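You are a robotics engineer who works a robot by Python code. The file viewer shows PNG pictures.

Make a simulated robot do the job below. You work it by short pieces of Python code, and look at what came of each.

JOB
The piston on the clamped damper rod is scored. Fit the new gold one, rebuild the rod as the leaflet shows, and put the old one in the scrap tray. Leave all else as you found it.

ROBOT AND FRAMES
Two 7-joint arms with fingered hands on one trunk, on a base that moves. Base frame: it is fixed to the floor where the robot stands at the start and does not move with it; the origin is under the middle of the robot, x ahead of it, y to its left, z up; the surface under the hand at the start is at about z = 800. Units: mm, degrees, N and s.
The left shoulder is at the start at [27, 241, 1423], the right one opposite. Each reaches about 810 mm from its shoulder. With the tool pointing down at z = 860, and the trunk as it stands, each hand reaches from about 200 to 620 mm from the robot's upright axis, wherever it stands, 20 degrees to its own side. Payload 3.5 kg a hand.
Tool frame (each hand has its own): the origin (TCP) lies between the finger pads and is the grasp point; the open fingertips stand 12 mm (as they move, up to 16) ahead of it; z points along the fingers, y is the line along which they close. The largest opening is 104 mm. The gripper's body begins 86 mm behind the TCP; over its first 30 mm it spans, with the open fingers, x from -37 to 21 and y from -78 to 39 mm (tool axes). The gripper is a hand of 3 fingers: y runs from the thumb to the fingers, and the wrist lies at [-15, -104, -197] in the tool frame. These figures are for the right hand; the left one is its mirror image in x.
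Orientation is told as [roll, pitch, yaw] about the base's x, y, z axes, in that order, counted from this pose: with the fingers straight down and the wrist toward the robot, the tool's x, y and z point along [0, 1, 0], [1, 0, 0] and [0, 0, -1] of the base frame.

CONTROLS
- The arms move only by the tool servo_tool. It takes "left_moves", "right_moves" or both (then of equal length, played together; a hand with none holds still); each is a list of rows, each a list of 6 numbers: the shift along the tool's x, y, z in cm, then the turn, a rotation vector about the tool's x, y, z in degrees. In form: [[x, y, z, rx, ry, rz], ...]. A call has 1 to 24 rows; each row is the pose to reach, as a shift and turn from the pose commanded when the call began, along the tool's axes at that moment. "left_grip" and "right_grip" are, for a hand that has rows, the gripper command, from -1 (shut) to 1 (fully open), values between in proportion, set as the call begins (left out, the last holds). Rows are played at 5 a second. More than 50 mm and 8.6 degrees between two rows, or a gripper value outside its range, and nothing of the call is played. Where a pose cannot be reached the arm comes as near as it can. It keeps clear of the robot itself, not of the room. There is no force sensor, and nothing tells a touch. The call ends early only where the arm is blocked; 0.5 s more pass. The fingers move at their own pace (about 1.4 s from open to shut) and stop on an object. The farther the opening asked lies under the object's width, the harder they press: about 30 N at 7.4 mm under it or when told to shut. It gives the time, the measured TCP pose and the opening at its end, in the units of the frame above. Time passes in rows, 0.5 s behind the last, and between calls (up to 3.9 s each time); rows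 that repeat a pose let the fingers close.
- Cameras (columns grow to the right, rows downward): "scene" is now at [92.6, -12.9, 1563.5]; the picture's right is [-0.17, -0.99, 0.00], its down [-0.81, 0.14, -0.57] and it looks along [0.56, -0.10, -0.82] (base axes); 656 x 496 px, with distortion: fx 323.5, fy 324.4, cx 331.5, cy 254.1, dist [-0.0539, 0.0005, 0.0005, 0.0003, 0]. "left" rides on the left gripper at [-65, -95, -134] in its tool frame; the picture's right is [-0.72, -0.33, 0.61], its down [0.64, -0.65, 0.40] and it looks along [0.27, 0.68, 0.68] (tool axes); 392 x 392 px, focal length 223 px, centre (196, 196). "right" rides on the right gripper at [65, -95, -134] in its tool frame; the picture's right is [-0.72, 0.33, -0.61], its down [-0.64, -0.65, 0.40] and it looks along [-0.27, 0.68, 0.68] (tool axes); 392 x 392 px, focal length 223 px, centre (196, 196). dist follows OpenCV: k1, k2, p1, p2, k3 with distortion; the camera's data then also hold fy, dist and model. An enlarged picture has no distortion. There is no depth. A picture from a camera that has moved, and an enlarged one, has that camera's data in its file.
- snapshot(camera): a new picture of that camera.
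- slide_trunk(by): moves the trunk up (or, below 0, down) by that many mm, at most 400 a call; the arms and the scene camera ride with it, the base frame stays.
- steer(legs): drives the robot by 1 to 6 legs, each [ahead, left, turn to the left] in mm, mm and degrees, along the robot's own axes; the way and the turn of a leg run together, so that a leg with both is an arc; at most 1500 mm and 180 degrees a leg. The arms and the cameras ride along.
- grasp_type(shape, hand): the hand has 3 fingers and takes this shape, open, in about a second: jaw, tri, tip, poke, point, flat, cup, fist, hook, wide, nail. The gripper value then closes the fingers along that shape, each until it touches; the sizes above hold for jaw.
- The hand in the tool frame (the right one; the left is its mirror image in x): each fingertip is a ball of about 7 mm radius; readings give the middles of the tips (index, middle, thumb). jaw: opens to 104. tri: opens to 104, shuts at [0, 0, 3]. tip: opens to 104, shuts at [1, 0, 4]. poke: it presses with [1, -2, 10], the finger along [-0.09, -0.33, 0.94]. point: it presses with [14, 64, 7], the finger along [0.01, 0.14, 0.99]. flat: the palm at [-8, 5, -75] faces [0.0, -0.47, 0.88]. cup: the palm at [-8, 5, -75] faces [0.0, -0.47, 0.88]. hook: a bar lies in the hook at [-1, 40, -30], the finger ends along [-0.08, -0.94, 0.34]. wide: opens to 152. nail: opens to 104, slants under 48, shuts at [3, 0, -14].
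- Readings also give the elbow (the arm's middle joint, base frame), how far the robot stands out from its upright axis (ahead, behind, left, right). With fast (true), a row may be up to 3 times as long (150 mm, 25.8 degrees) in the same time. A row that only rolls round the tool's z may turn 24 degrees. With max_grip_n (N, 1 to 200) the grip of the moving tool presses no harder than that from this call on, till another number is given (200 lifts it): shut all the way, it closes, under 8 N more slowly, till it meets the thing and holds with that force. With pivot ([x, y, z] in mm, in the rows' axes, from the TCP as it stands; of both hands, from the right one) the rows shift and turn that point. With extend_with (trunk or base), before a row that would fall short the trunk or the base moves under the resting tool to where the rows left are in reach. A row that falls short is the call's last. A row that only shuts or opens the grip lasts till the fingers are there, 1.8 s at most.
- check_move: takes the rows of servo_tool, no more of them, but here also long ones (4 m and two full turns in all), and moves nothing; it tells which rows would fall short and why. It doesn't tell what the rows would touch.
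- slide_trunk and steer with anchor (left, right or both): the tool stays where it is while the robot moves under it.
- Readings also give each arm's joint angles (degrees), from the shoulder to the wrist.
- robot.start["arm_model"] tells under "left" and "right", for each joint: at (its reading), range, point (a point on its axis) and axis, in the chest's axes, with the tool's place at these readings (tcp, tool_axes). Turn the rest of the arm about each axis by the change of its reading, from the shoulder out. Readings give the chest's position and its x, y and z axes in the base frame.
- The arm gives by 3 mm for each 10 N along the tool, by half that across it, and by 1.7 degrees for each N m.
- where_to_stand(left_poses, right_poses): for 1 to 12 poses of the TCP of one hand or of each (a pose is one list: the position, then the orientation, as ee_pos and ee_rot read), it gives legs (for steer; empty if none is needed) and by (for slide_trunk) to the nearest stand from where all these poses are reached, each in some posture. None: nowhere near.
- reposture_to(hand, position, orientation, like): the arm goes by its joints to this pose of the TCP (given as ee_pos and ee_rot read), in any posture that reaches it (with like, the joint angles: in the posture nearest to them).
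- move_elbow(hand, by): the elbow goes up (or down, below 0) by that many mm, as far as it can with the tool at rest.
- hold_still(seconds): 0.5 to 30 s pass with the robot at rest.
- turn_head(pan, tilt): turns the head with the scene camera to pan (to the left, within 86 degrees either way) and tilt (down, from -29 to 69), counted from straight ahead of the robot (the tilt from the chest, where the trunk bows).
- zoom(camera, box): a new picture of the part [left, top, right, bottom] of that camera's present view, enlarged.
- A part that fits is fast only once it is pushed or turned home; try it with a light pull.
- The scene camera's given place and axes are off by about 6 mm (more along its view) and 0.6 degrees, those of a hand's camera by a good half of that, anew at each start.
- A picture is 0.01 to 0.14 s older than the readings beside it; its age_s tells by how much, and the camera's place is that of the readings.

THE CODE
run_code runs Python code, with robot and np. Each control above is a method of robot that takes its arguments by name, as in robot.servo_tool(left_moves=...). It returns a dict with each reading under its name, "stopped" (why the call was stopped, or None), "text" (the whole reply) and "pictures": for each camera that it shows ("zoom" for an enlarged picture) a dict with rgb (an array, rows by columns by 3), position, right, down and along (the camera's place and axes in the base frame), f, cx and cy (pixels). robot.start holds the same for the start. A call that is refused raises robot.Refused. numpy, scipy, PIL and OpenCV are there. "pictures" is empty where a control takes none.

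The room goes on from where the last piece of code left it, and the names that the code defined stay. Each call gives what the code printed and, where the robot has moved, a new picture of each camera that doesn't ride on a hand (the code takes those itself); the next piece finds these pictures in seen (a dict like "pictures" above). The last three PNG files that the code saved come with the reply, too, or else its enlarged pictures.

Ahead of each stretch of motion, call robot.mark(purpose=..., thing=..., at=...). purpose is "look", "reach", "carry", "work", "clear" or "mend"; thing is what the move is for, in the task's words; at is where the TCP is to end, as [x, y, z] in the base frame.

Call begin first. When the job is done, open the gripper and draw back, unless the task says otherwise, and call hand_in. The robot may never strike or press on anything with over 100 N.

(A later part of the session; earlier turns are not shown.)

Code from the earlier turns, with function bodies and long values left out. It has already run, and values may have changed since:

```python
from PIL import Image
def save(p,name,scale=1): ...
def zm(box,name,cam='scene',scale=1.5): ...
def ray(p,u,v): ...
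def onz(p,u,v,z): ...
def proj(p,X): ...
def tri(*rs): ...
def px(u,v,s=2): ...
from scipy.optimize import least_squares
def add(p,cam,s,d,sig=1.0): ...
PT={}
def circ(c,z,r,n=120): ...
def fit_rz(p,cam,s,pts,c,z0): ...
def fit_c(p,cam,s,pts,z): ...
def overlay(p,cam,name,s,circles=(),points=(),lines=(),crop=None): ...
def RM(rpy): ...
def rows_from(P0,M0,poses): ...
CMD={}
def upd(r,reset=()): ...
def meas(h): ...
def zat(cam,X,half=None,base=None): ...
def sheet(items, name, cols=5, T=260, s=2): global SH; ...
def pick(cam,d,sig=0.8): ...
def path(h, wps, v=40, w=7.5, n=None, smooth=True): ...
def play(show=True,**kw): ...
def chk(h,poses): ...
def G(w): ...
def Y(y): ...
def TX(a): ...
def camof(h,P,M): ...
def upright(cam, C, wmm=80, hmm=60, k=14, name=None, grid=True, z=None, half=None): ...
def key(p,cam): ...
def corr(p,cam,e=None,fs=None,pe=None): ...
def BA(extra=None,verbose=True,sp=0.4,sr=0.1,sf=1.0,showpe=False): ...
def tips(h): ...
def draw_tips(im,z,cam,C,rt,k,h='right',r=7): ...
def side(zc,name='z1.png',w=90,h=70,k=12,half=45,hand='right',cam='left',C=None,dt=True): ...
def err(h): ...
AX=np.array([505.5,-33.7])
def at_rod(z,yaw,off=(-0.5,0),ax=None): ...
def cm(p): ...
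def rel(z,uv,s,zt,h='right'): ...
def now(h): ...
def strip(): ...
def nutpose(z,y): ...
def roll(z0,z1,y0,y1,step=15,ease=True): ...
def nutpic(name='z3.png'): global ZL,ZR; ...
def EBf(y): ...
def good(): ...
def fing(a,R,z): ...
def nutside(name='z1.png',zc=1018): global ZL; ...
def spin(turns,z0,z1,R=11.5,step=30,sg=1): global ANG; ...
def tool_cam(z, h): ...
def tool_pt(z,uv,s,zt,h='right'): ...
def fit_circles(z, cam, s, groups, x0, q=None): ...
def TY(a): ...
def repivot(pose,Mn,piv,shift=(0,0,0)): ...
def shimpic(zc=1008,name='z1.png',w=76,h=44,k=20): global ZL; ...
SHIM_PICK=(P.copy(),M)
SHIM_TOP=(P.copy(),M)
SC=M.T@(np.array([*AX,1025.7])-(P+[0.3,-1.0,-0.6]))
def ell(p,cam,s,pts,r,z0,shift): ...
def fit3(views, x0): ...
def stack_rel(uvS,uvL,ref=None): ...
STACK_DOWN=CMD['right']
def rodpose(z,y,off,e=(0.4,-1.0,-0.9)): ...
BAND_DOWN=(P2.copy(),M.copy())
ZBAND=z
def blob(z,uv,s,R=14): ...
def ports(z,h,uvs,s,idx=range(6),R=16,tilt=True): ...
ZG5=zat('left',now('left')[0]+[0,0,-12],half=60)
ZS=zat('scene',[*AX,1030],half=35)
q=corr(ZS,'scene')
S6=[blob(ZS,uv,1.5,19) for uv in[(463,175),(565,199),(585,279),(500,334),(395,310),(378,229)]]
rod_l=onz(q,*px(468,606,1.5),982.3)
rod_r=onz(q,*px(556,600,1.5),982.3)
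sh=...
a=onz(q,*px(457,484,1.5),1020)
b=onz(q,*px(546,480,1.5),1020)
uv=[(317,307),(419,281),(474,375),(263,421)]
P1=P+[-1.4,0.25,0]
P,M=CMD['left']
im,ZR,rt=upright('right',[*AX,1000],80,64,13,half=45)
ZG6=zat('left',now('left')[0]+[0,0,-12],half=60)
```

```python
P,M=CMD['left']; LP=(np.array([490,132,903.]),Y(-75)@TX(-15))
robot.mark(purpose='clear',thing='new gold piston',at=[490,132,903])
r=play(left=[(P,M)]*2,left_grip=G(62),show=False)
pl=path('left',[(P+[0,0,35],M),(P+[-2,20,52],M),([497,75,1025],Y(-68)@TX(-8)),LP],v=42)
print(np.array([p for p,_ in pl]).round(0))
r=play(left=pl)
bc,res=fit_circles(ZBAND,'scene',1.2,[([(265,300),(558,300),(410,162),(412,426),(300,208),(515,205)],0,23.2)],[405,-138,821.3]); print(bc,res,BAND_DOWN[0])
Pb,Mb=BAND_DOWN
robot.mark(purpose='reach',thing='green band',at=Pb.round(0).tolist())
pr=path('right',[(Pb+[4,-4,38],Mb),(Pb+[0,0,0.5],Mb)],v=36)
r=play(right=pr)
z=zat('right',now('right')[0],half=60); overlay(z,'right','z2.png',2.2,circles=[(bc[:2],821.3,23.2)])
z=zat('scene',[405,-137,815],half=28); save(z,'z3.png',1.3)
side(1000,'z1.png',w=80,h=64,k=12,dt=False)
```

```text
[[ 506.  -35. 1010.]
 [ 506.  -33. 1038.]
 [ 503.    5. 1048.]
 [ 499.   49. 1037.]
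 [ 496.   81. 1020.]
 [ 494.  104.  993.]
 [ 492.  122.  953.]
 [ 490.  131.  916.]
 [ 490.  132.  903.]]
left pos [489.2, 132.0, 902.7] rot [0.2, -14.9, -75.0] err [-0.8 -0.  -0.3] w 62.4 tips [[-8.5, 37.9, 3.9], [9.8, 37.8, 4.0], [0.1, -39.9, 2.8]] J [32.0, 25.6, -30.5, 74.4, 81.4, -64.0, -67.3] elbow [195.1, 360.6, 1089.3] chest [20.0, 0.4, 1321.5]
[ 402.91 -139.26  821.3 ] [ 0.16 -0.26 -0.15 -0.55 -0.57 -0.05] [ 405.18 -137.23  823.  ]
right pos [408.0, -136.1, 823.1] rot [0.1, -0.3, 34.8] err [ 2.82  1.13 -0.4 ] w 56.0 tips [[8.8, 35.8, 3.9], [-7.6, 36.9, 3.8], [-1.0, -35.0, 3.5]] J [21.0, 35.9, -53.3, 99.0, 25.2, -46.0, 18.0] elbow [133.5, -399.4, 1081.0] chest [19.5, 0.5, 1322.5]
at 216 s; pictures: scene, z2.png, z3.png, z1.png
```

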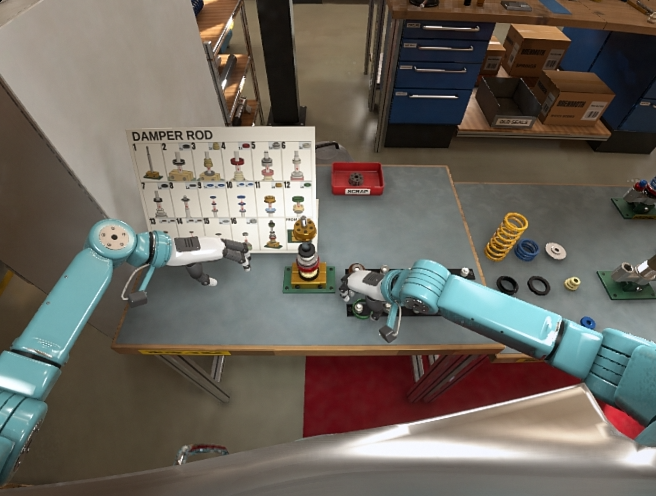

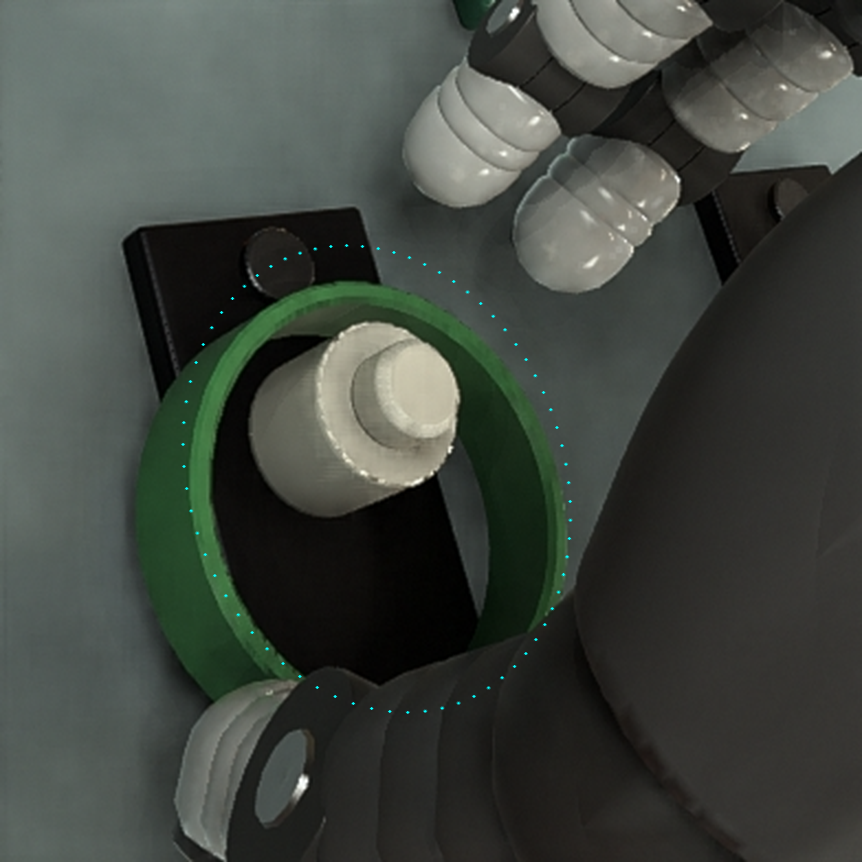

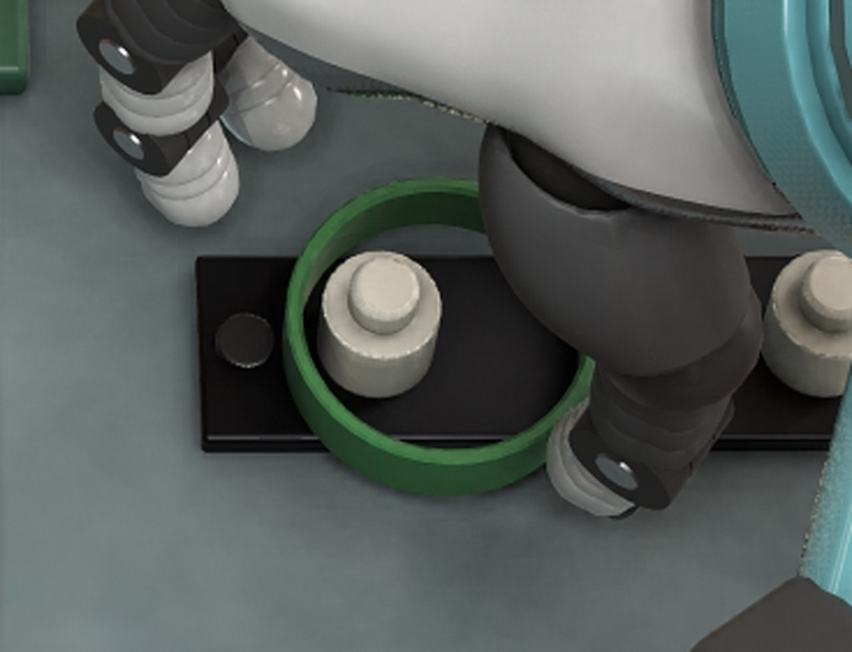

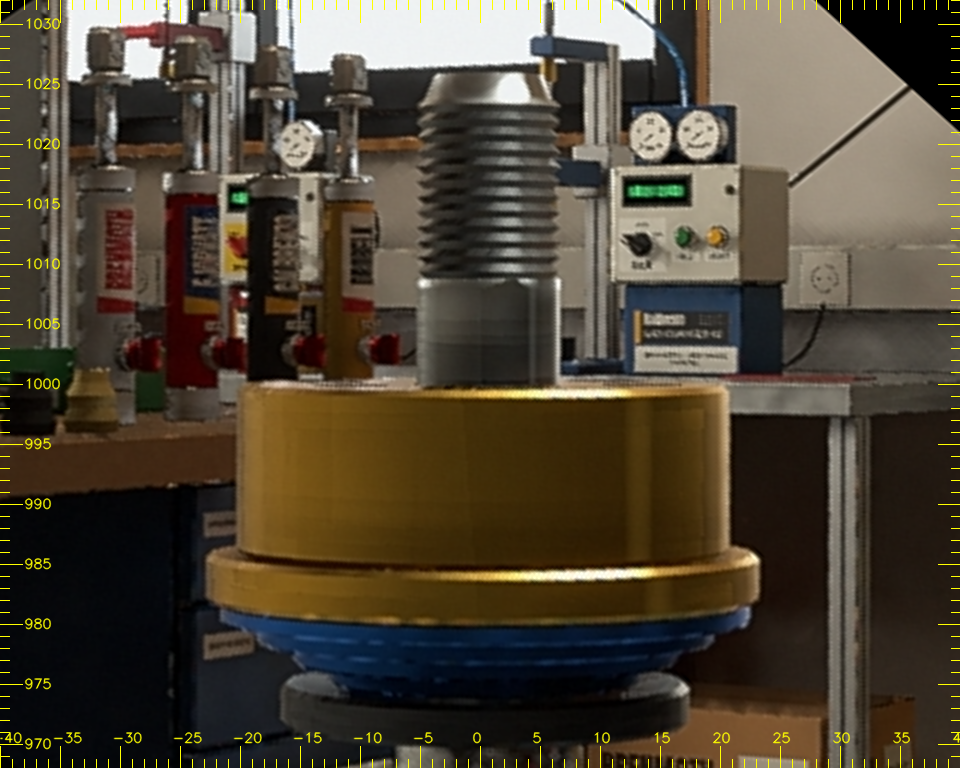

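```python
ZB=zat('right',now('right')[0],half=60)
def circ_tool(z,h,s,pts,r,z0,wz=0.3):
    q=tool_cam(z,h)
    f=lambda x:[np.hypot(*(onz(q,*px(u,v,s),x[2])[:2]-x[:2]))-r for u,v in pts]+[(x[2]-z0)*wz]
    so=least_squares(f,[0,0,z0]); return so.x,np.abs(so.fun).max()
c,e=circ_tool(ZB,'right',2.2,[(350,281),(190,480),(566,520),(252,318),(482,345),(226,620),(540,420),(204,395)],23.2,2.0); print(c,e)
P,M=CMD['right']; P1=P+M@[np.clip(c[0],-3,3),np.clip(c[1]-0.3,-7,0),0]-[0,0,1.2]
robot.mark(purpose='reach',thing='green band',at=P1.round(0).tolist())
r=play(right=[((P+P1)/2,M),(P1,M)],show=False)
r=play(right=[(P1,M)]*6,right_grip=-1,max_grip_n=3)
ZB=zat('right',now('right')[0],half=60); save(ZB,'z2.png',2.2)
z=zat('scene',[405,-137,815],half=28); save(z,'z3.png',1.3)
```

```text
[-1.45 -6.13  4.82] 0.8463947069666812
right pos [401.4, -141.9, 822.4] rot [0.1, -0.3, 34.8] err [0.65 0.2  0.1 ] w 40.5 tips [[9.0, 26.8, 4.4], [-9.3, 28.0, 4.1], [-0.2, -29.3, 3.0]] J [20.0, 37.0, -53.0, 100.0, 25.0, -45.4, 18.1] elbow [130.4, -406.1, 1084.6] chest [19.5, 0.5, 1322.5]
at 219 s; pictures: scene, z2.png, z3.png
```

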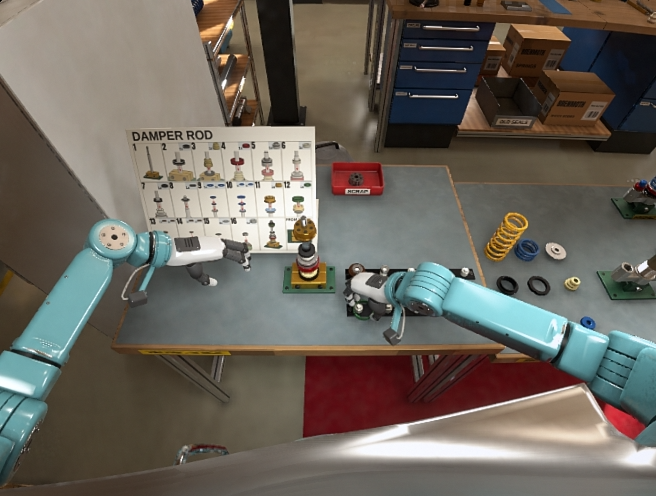

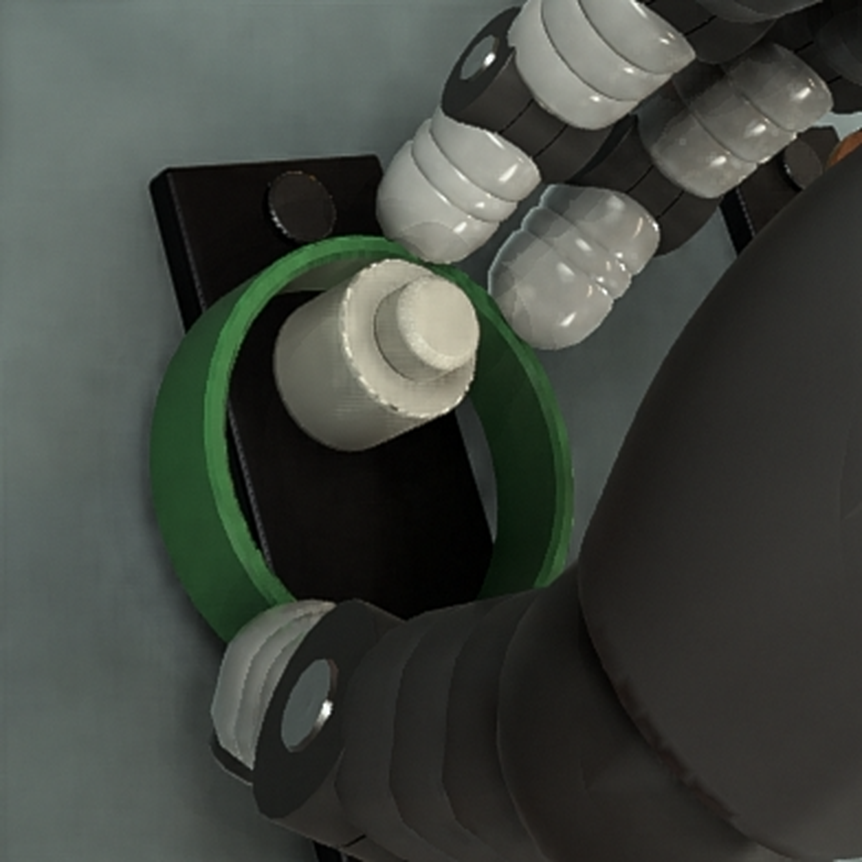

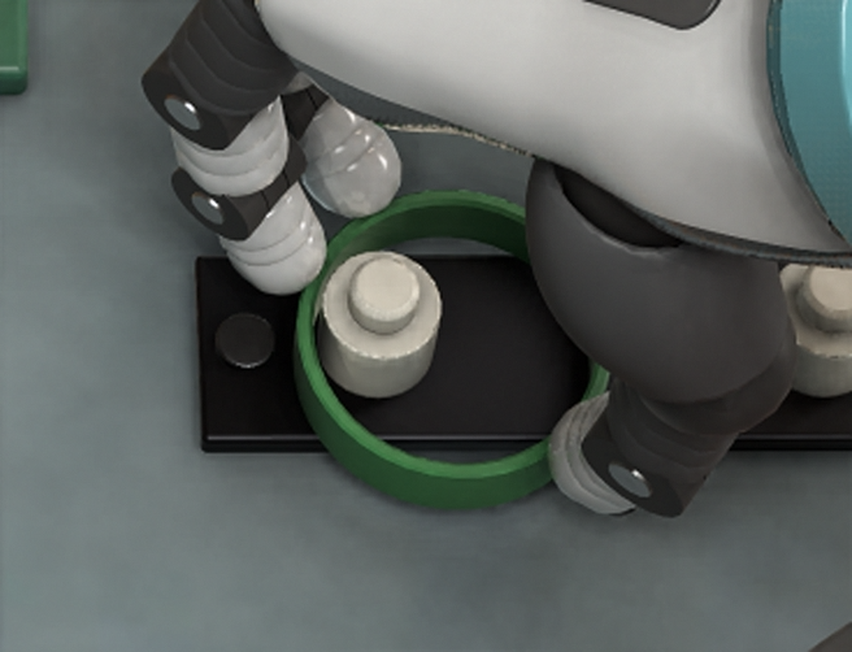

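```python
pts=[(356,235),(204,440),(574,480),(255,282),(520,335),(236,565),(556,400),(216,350),(560,565),(265,603)]
for wz in(0.3,0.01): print(circ_tool(ZB,'right',2.2,pts,23.2,2.0,wz))
qt=tool_cam(ZB,'right'); qs=corr(z,'scene')
# peg top as the tie between the two pictures
pegS=onz(qs,*px(385,285,1.3),825.6)
for zt in(-5,-4,-3,-2,-1): print(zt,onz(qt,*px(438,318,2.2),zt), now('right')[1].T@(pegS-now('right')[0]))
for zz in(817,818,819,820,821): print(fit_circles(z,'scene',1.3,[([(298,330),(455,190),(458,477),(325,418),(385,462),(535,455),(385,205),(607,385)],0,23.2)],[402,-140,zz]))
zl=zat('left',[402,-140,815],half=33); save(zl,'z1.png',2.2)
```

```text
(array([ 0.03, -0.59,  4.88]), np.float64(0.8628084492460949))
(array([-0.34,  0.04,  5.78]), np.float64(0.3766783849229469))
-5 [ 6.81  7.84 -5.  ] [ 5.97 11.92 -3.13]
-4 [ 6.37  8.6  -4.  ] [ 5.97 11.92 -3.13]
-3 [ 5.92  9.37 -3.  ] [ 5.97 11.92 -3.13]
-2 [ 5.47 10.14 -2.  ] [ 5.97 11.92 -3.13]
-1 [ 5.03 10.91 -1.  ] [ 5.97 11.92 -3.13]
(array([ 402.45, -140.44,  817.  ]), array([-0.44, -0.02, -0.33,  0.55,  0.13, -1.02, -0.71,  0.29]))
(array([ 402.01, -140.26,  818.  ]), array([-0.46, -0.07, -0.35,  0.54,  0.12, -1.05, -0.76,  0.24]))
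(array([ 401.57, -140.08,  819.  ]), array([-0.48, -0.12, -0.37,  0.52,  0.1 , -1.08, -0.8 ,  0.2 ]))
(array([ 401.13, -139.9 ,  820.  ]), array([-0.5 , -0.17, -0.39,  0.5 ,  0.08, -1.11, -0.84,  0.15]))
(array([ 400.69, -139.73,  821.  ]), array([-0.52, -0.22, -0.41,  0.49,  0.07, -1.14, -0.88,  0.11]))
at 219 s; pictures: z1.png
```

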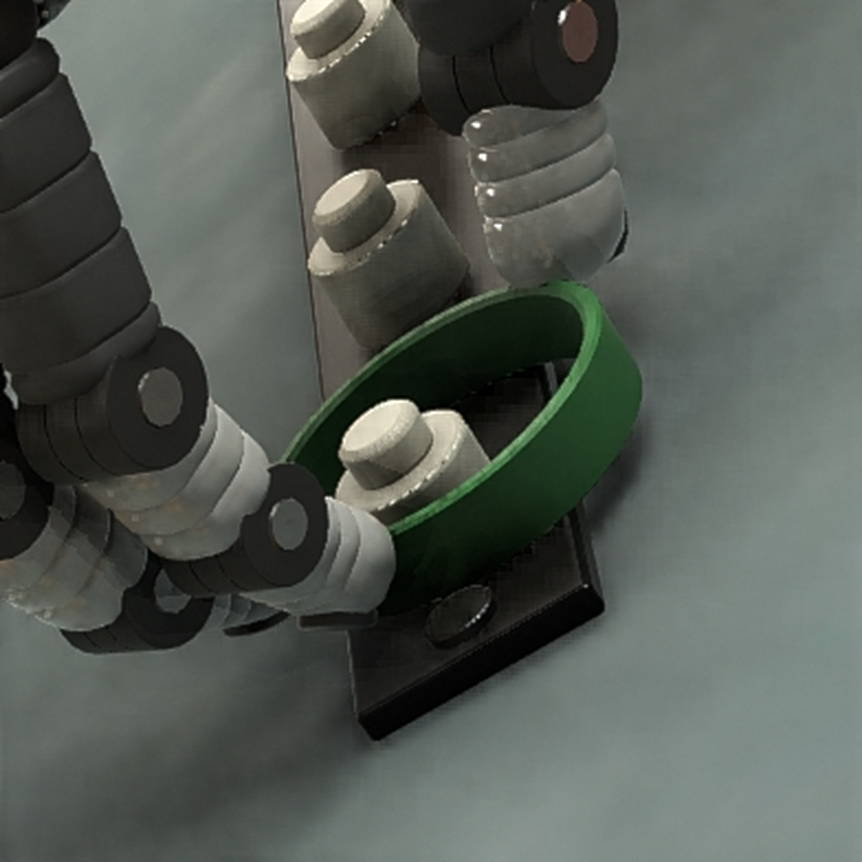

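```python
P,M=CMD['right']; P1=P+M@[0,1.2,3.8]
robot.mark(purpose='mend',thing='green band',at=P1.round(0).tolist())
r=play(right=[(P,M),(P+M@[0,.6,1],M),(P1,M)],right_grip=G(51),show=False)
r=play(right=[(P1,M)]*5,right_grip=-1,max_grip_n=3)
ZB=zat('right',now('right')[0],half=60); save(ZB,'z2.png',2.2)
zl=zat('left',[402,-140,815],half=33); save(zl,'z1.png',2.2)
```

```text
right pos [402.6, -139.7, 818.5] rot [0.1, -0.3, 34.8] err [0.87 1.71 0.  ] w 42.1 tips [[8.9, 28.1, 4.6], [-8.0, 27.5, 3.4], [-0.5, -29.6, 2.0]] J [20.0, 36.6, -53.2, 99.1, 25.0, -44.9, 17.9] elbow [130.1, -398.9, 1083.8] chest [19.5, 0.5, 1322.5]
at 222 s; pictures: scene, z2.png, z1.png
```

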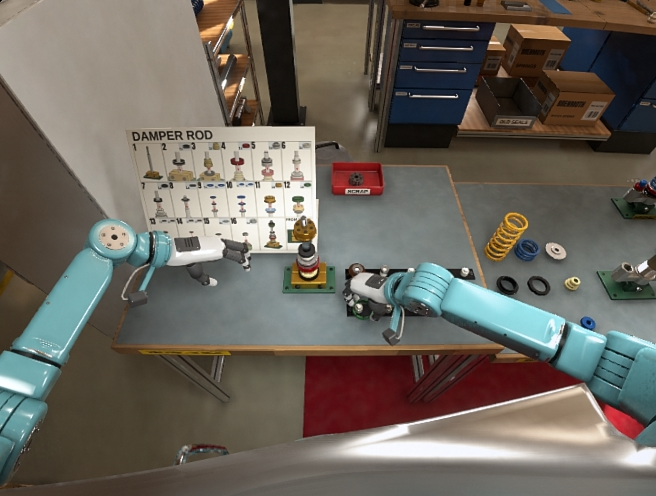

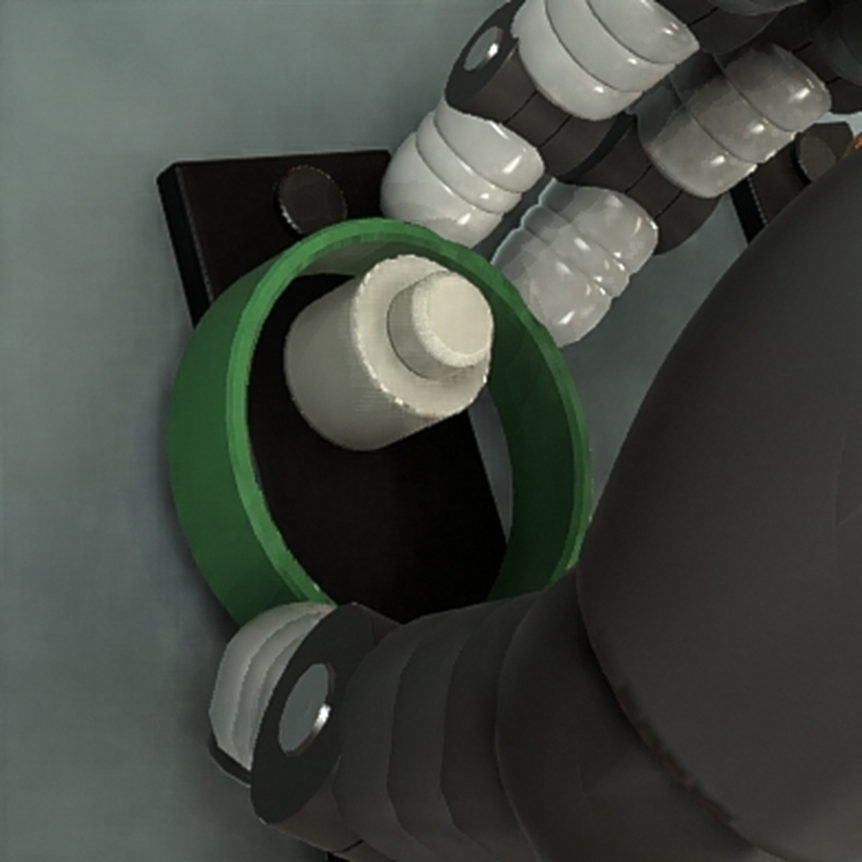

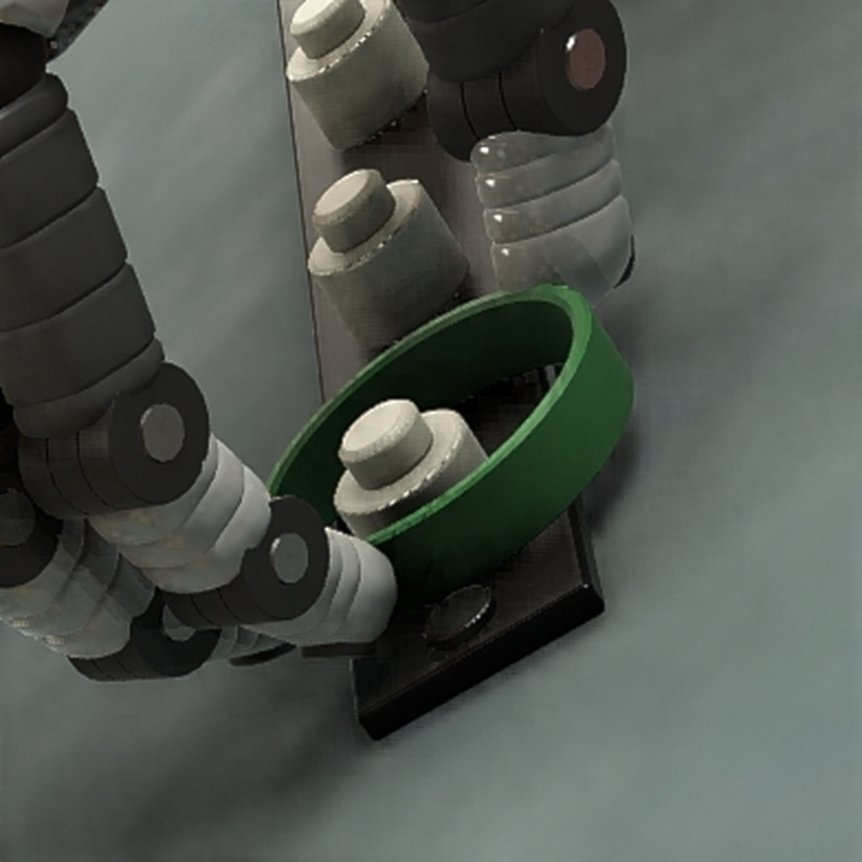

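```python
pts=[(372,217),(226,400),(592,470),(275,260),(540,315),(252,530),(576,385),(238,325),(583,540),(285,590)]
bt,e=circ_tool(ZB,'right',2.2,pts,23.2,1.0,0.02); print(bt,e)
P,M=CMD['right']; tgt=rodpose(1018,21,(bt[0],bt[1]),e=(0.4,-0.5,-0.5))
robot.mark(purpose='carry',thing='green band',at=(tgt[0]-[0,0,19]).round(0).tolist())
ps=path('right',[(P+[1,3,32],M),([422,-118,975],Y(30)),([468,-68,1056],Y(24)),(tgt[0]+[-2,-2,36],Y(21)),(tgt[0]+[0,0,18],Y(21)),tgt],v=33)
print(len(ps)); print(np.array([p for p,_ in ps]).round(0))
r=play(right=ps)
side(1005,'z1.png',w=80,h=56,k=13,dt=False)
ZB=zat('right',now('right')[0],half=55); save(ZB,'z2.png',2.2)
ZS=zat('scene',[*AX,1005],half=28); save(ZS,'z3.png',1.5)
```

```text
[-0.19  1.28  2.75] 0.5169661913133439
14
[[ 402. -141.  824.]
 [ 402. -140.  839.]
 [ 404. -137.  865.]
 [ 407. -133.  897.]
 [ 412. -128.  929.]
 [ 418. -122.  960.]
 [ 426. -114.  988.]
 [ 438. -101. 1021.]
 [ 453.  -84. 1047.]
 [ 471.  -65. 1056.]
 [ 497.  -40. 1055.]
 [ 504.  -34. 1040.]
 [ 504.  -33. 1024.]
 [ 504.  -33. 1019.]]
right pos [505.3, -33.1, 1018.4] rot [-0.1, -0.3, 20.9] err [ 1.46  0.38 -0.1 ] w 42.0 tips [[7.3, 28.1, 4.3], [-8.0, 27.5, 3.4], [-0.5, -29.6, 2.0]] J [47.2, 15.5, -50.9, 99.7, 24.3, -83.2, 34.4] elbow [260.1, -301.2, 1123.0] chest [19.5, 0.5, 1322.7]
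at 225 s; pictures: scene, z1.png, z2.png, z3.png
```

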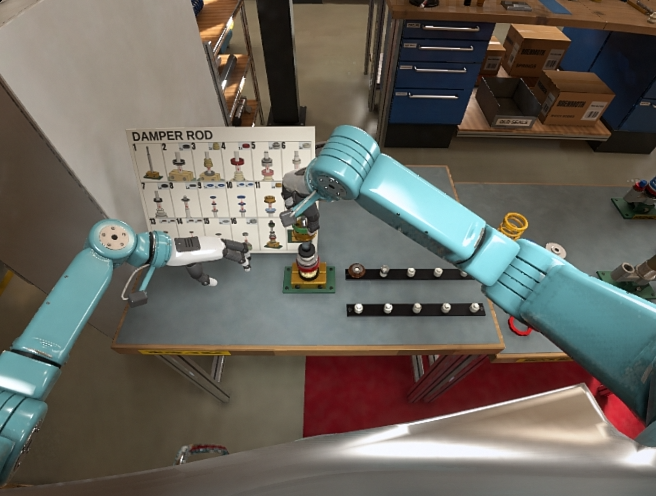

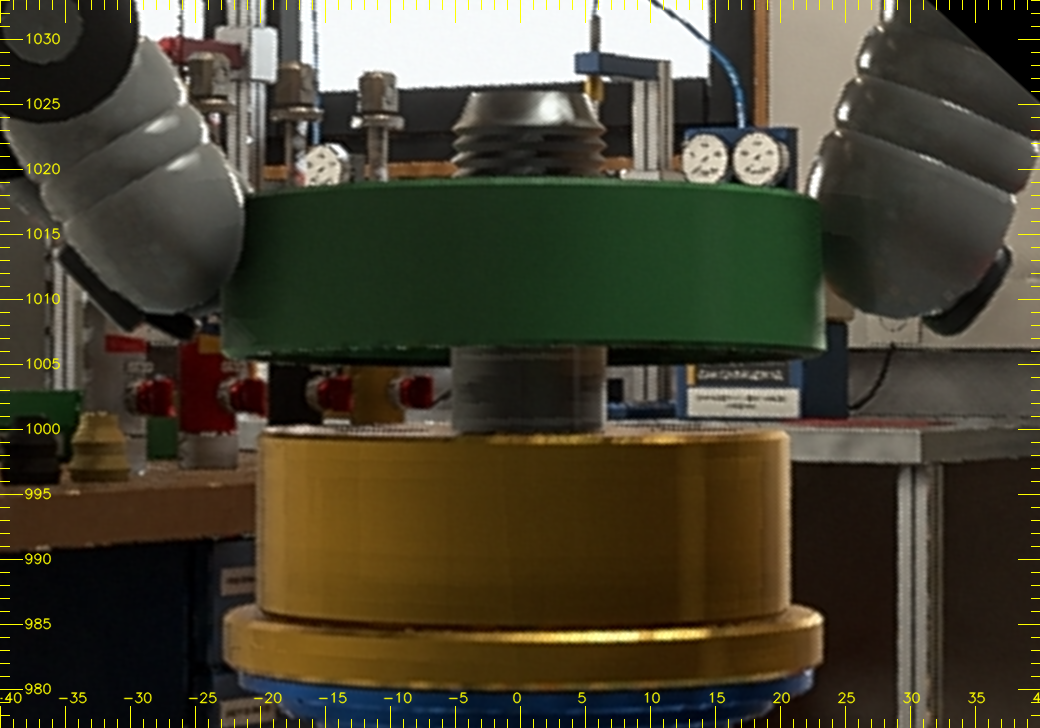

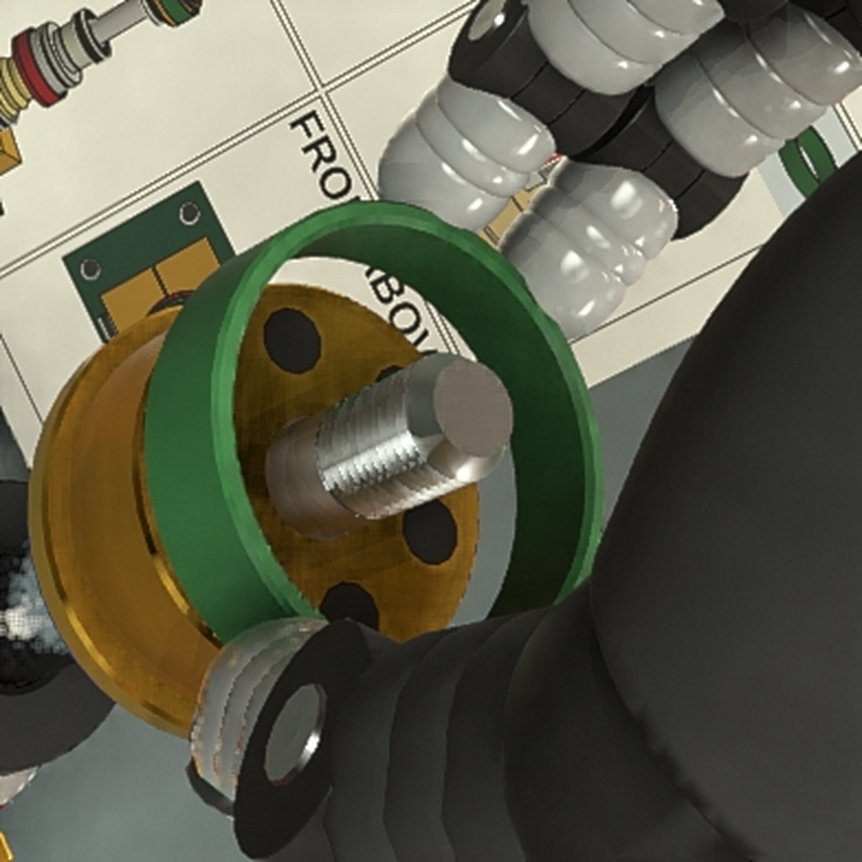

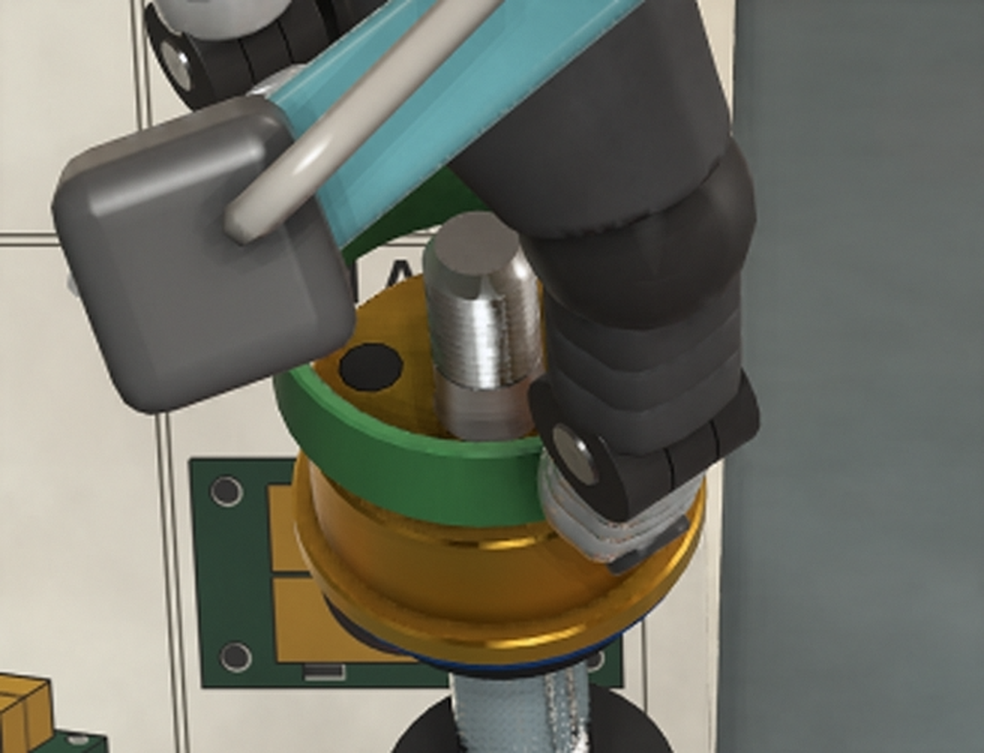

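```python
pts=[(372,200),(211,400),(603,470),(262,250),(545,310),(238,530),(586,375),(224,320),(592,560),(275,600)]
qt=tool_cam(ZB,'right')
for z0,wz in[(0,0.02),(0,3),(-1,3),(1,3)]:
    bt,e=circ_tool(ZB,'right',2.2,pts,23.2,z0,wz)
    rod=onz(qt,*px(473,409,2.2),bt[2]-7.8)
    fl,e2=circ_tool(ZB,'right',2.2,[(29,510),(42,420),(100,340),(50,610),(110,690),(170,730)],23.0,bt[2]+32.6,3)
    print(bt,e,'rod',rod,'rod-band',(rod-bt)[:2],'flange-band',(fl-bt)[:2],e2)
q=corr(ZS,'scene')
print('scene band top',fit_circles(ZS,'scene',1.5,[([(275,378),(300,405),(350,433),(420,453),(480,458),(530,456)],0,23.2)],[*AX,1019.3]))
print('scene flange top',fit_circles(ZS,'scene',1.5,[([(293,500),(706,490),(500,648),(330,580),(400,630),(620,618),(680,565)],0,23.0)],[*AX,986]))
print('scene rod',onz(q,*px(477,243,1.5),1027.1))
```

```text
[-1.43  2.95  5.28] 0.4522148591645667 rod [-1.78  3.11 -2.52] rod-band [-0.34  0.16] flange-band [ 1.75 -1.51] 0.22902224633793722
[ 0.67 -0.8   0.16] 1.3761466554424189 rod [ 0.82 -0.56 -7.64] rod-band [0.15 0.25] flange-band [0.91 0.12] 0.13802162263208828
[ 1.06 -1.52 -0.81] 1.609892462967558 rod [ 1.31 -1.25 -8.61] rod-band [0.25 0.27] flange-band [0.75 0.44] 0.18595769585033395
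[ 0.27 -0.09  1.13] 1.144291853145976 rod [ 0.32  0.14 -6.67] rod-band [0.05 0.22] flange-band [ 1.06 -0.19] 0.11529335959033205
scene band top (array([ 505.69,  -32.47, 1019.3 ]), array([ 0.29,  0.21, -0.3 , -0.46, -0.14,  0.58]))
scene flange top (array([506.3 , -33.62, 986.  ]), array([ 0.13, -0.36, -0.02, -0.26, -0.1 ,  0.28,  0.08]))
scene rod [ 505.24  -33.42 1027.1 ]
at 225 s; pictures: none, as the robot has not moved
```

```python
P,M=CMD['right']; P1=P+M@[0.3,0,0]
r=play(right=[(P1-[0,0,d],M) for d in(2,4.5,7,9)])
side(1003,'z1.png',w=80,h=56,k=13,dt=False)
ZB=zat('right',now('right')[0],half=55); save(ZB,'z2.png',2.2)
```

```text
right pos [506.5, -33.2, 1009.8] rot [-0.1, -0.3, 20.9] err [ 2.77 -0.    0.3 ] w 42.0 tips [[7.3, 28.1, 4.3], [-8.0, 27.5, 3.4], [-0.5, -29.6, 2.0]] J [46.3, 15.4, -51.4, 99.0, 23.5, -82.0, 34.4] elbow [256.4, -299.4, 1120.0] chest [19.5, 0.5, 1322.7]
at 226 s; pictures: scene, z1.png, z2.png
```

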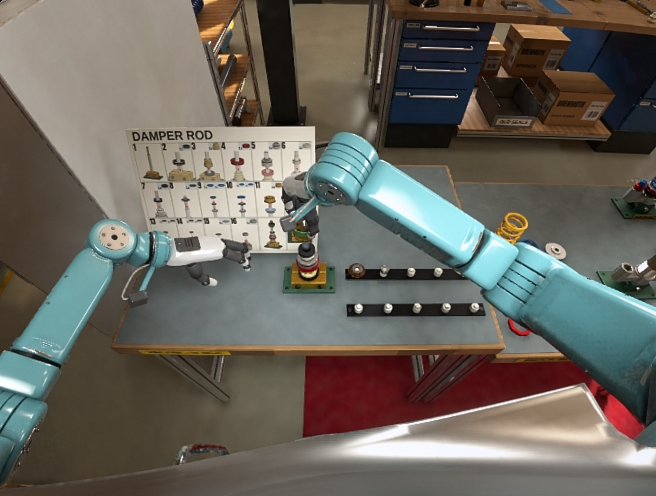

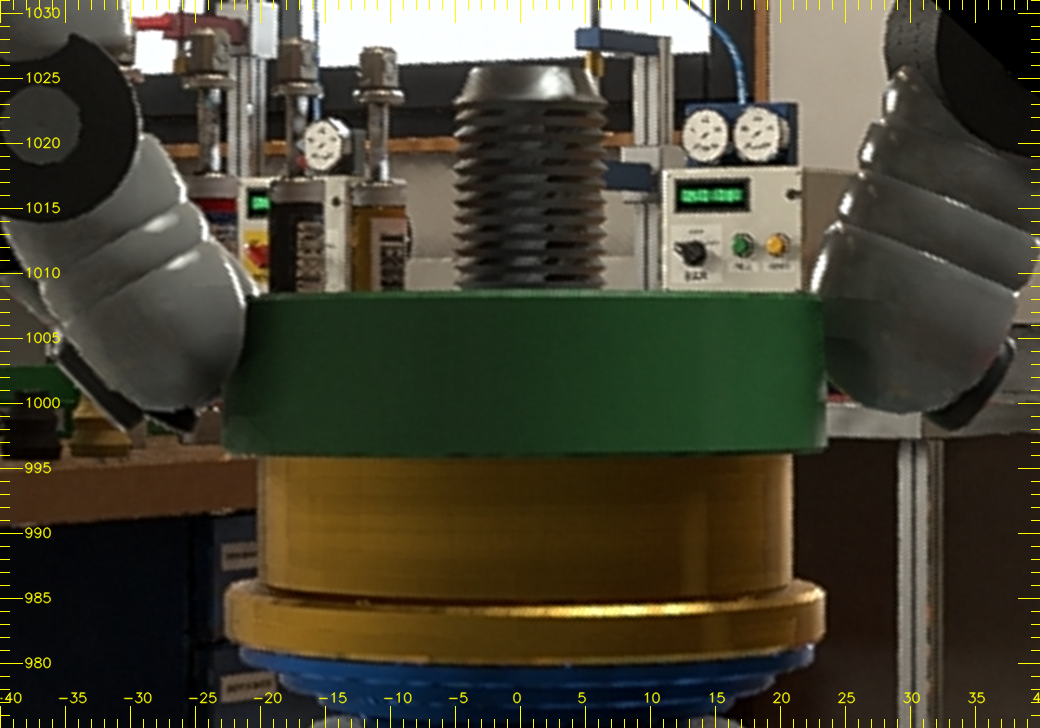

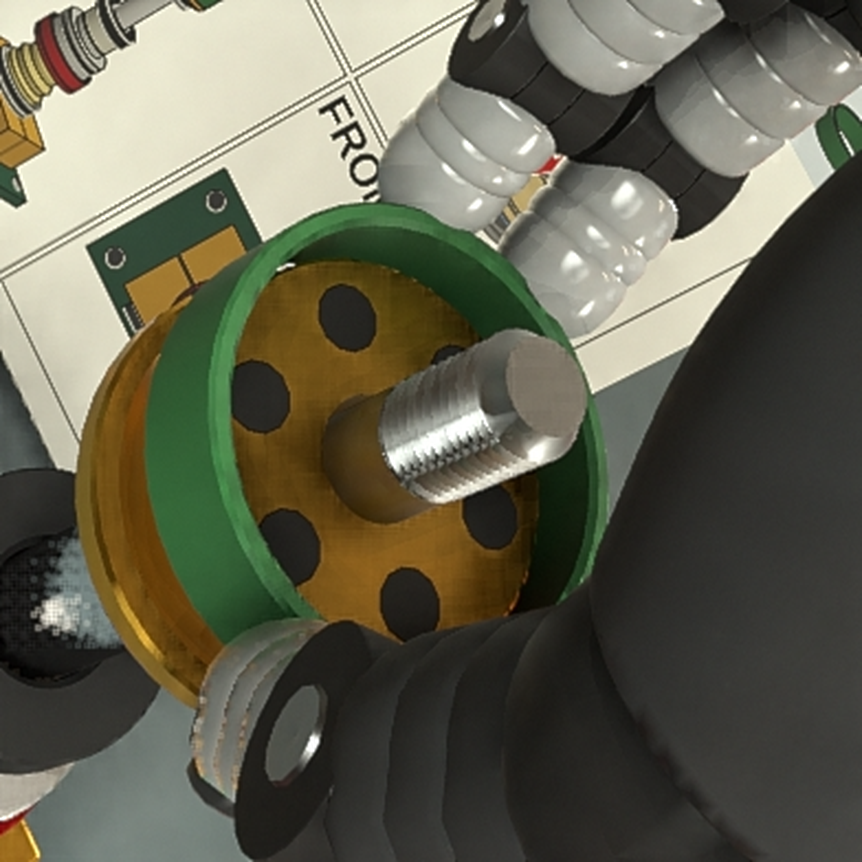

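```python
P,M=CMD['right']; P1=P-[0,0,10.6]
r=play(right=[(P-[0,0,d],M) for d in(3,7,9.6,10.6)],show=False)
a=side(1000,None,w=80,h=56,k=13,dt=False)
robot.mark(purpose='clear',thing='green band',at=[500,-125,990])
r=play(right=[(P1,M)]*2,right_grip=G(62),show=False)
ps=path('right',[(P1+[0,0,35],M),(P1+[-2,-22,50],Y(25)),([502,-120,1020],Y(36)),([504,-146,900],Y(45))],v=42)
print(np.array([p for p,_ in ps]).round(0))
r=play(right=ps)
b=side(1000,'z1.png',w=80,h=56,k=13,dt=False)
F1=PT['F1']
ZLp=zat('left',F1-[0,0,4],half=33); save(ZLp,'z2.png',2.4)
ZRp=zat('right',F1-[0,0,4],half=36); save(ZRp,'z3.png',2.4)
print(STACK_DOWN,SC,SHIM_PICK,SHIM_TOP)
```

```text
[[ 504.  -33. 1013.]
 [ 503.  -39. 1042.]
 [ 502.  -81. 1044.]
 [ 502. -118. 1023.]
 [ 502. -132.  995.]
 [ 503. -142.  956.]
 [ 504. -146.  915.]
 [ 504. -146.  900.]]
right pos [501.9, -146.9, 900.7] rot [0.0, -0.1, 44.5] err [-2.1 -0.9  0.7] w 59.4 tips [[9.9, 38.1, 3.8], [-7.9, 38.1, 4.2], [0.0, -39.3, 3.0]] J [36.7, 32.4, -47.4, 88.1, 50.9, -54.5, -9.2] elbow [199.7, -383.0, 1109.8] chest [19.5, 0.5, 1322.5]
(array([ 503.67, -147.01,  812.52]), array([[-0.71,  0.71, -0.04],
       [ 0.71,  0.71,  0.06],
       [ 0.07,  0.01, -1.  ]])) [ 2.24 -0.75 -7.11] (array([506.46, -34.08, 994.23]), array([[-0.36,  0.93, -0.03],
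       [ 0.93,  0.36,  0.06],
       [ 0.07, -0.01, -1.  ]])) (array([ 506.59,  -34.03, 1019.06]), array([[-0.36,  0.93, -0.02],
       [ 0.93,  0.36,  0.07],
       [ 0.07,  0.01, -1.  ]]))
at 231 s; pictures: scene, z1.png, z2.png, z3.png
```

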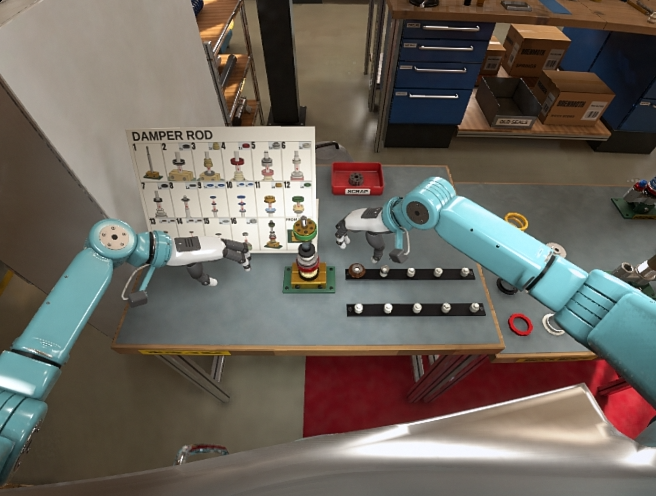

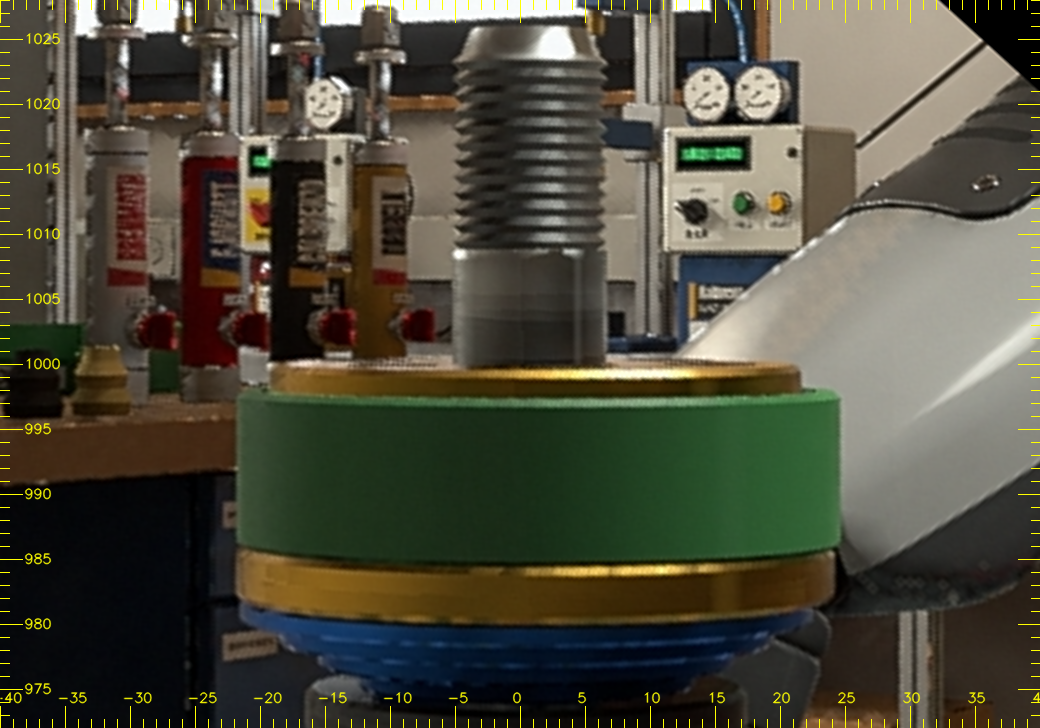

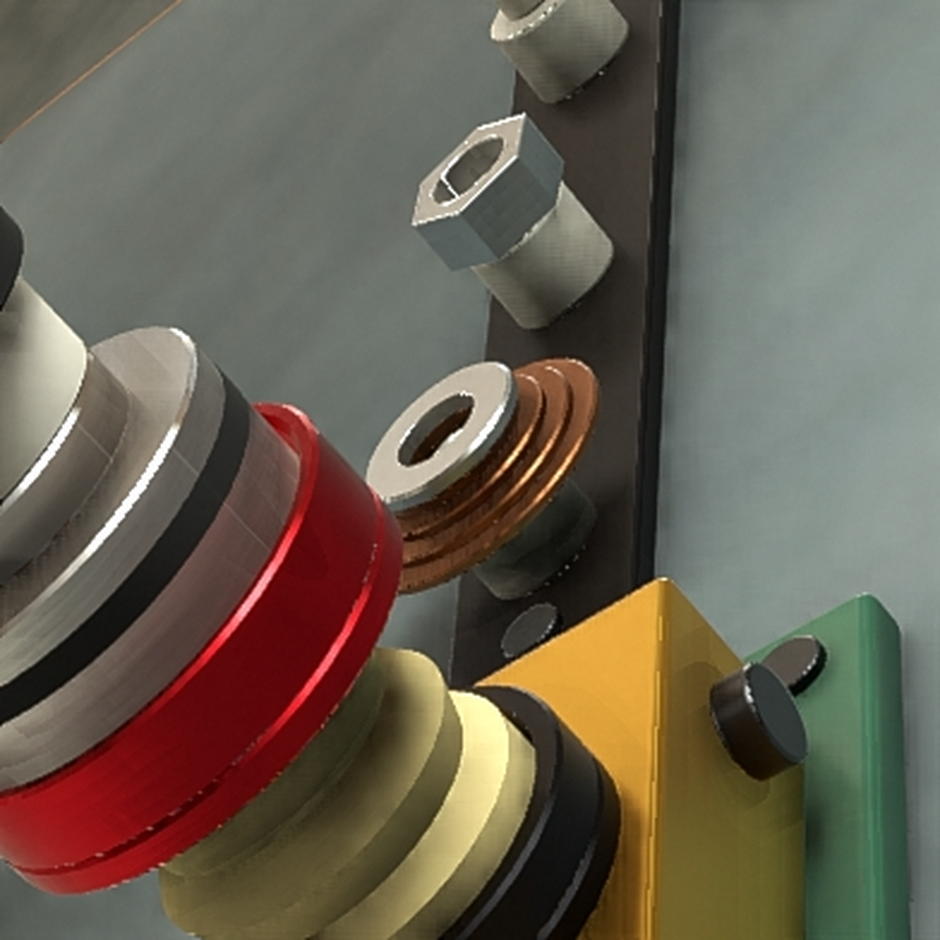

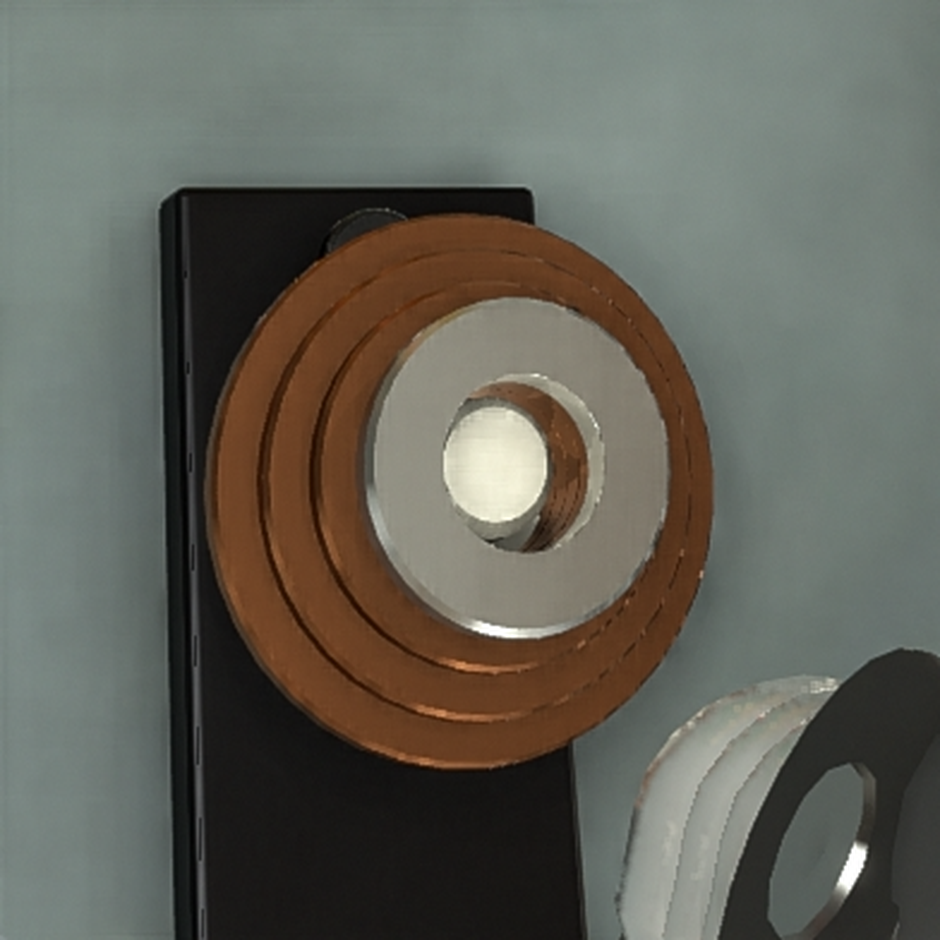

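```python
q=corr(ZRp,'right')
print('pin',onz(q,*px(495,463,2.4),825.6),'shim1',fit_circles(ZRp,'right',2.4,[([(213,480),(713,480),(460,213),(462,767),(285,295),(640,300),(290,690),(630,690)],0,20)],[*F1[:2],821]))
ZSc=zat('scene',F1-[0,0,4],half=28); print(ZSc is not None)
SP=np.array([F1[0]+0.5,F1[1]-0.6,823.3]); MS1=Y(30)
robot.mark(purpose='reach',thing='brown shims and washer',at=SP.round(0).tolist())
ps=path('right',[(SP+[0,0,30],MS1),(SP,MS1)],v=28)
r=play(right=ps,right_grip=G(54))
ZL1=zat('left',F1-[0,0,4],half=33); save(ZL1,'z1.png',2.4)
ZR1=zat('right',now('right')[0],half=55); save(ZR1,'z2.png',2.4)
ZS1=zat('scene',F1-[0,0,4],half=28); save(ZS1,'z3.png',1.5)
print(now('right')[0])
```

```text
pin [ 500.63 -147.25  825.6 ] shim1 (array([ 501.19, -147.6 ,  821.  ]), array([-0.25, -0.04, -0.07, -0.04, -0.25, -0.29, -0.09, -0.42]))
True
right pos [502.0, -146.4, 822.9] rot [0.1, -0.4, 30.0] err [ 0.86  1.2  -0.4 ] w 53.3 tips [[8.7, 32.9, 4.7], [-7.7, 33.9, 3.9], [0.0, -34.0, 3.1]] J [29.5, 25.4, -46.2, 78.6, 33.0, -45.3, 5.6] elbow [182.8, -350.4, 1079.9] chest [19.6, 0.5, 1322.5]
[ 501.31 -147.26  823.21]
at 232 s; pictures: scene, z1.png, z2.png, z3.png
```

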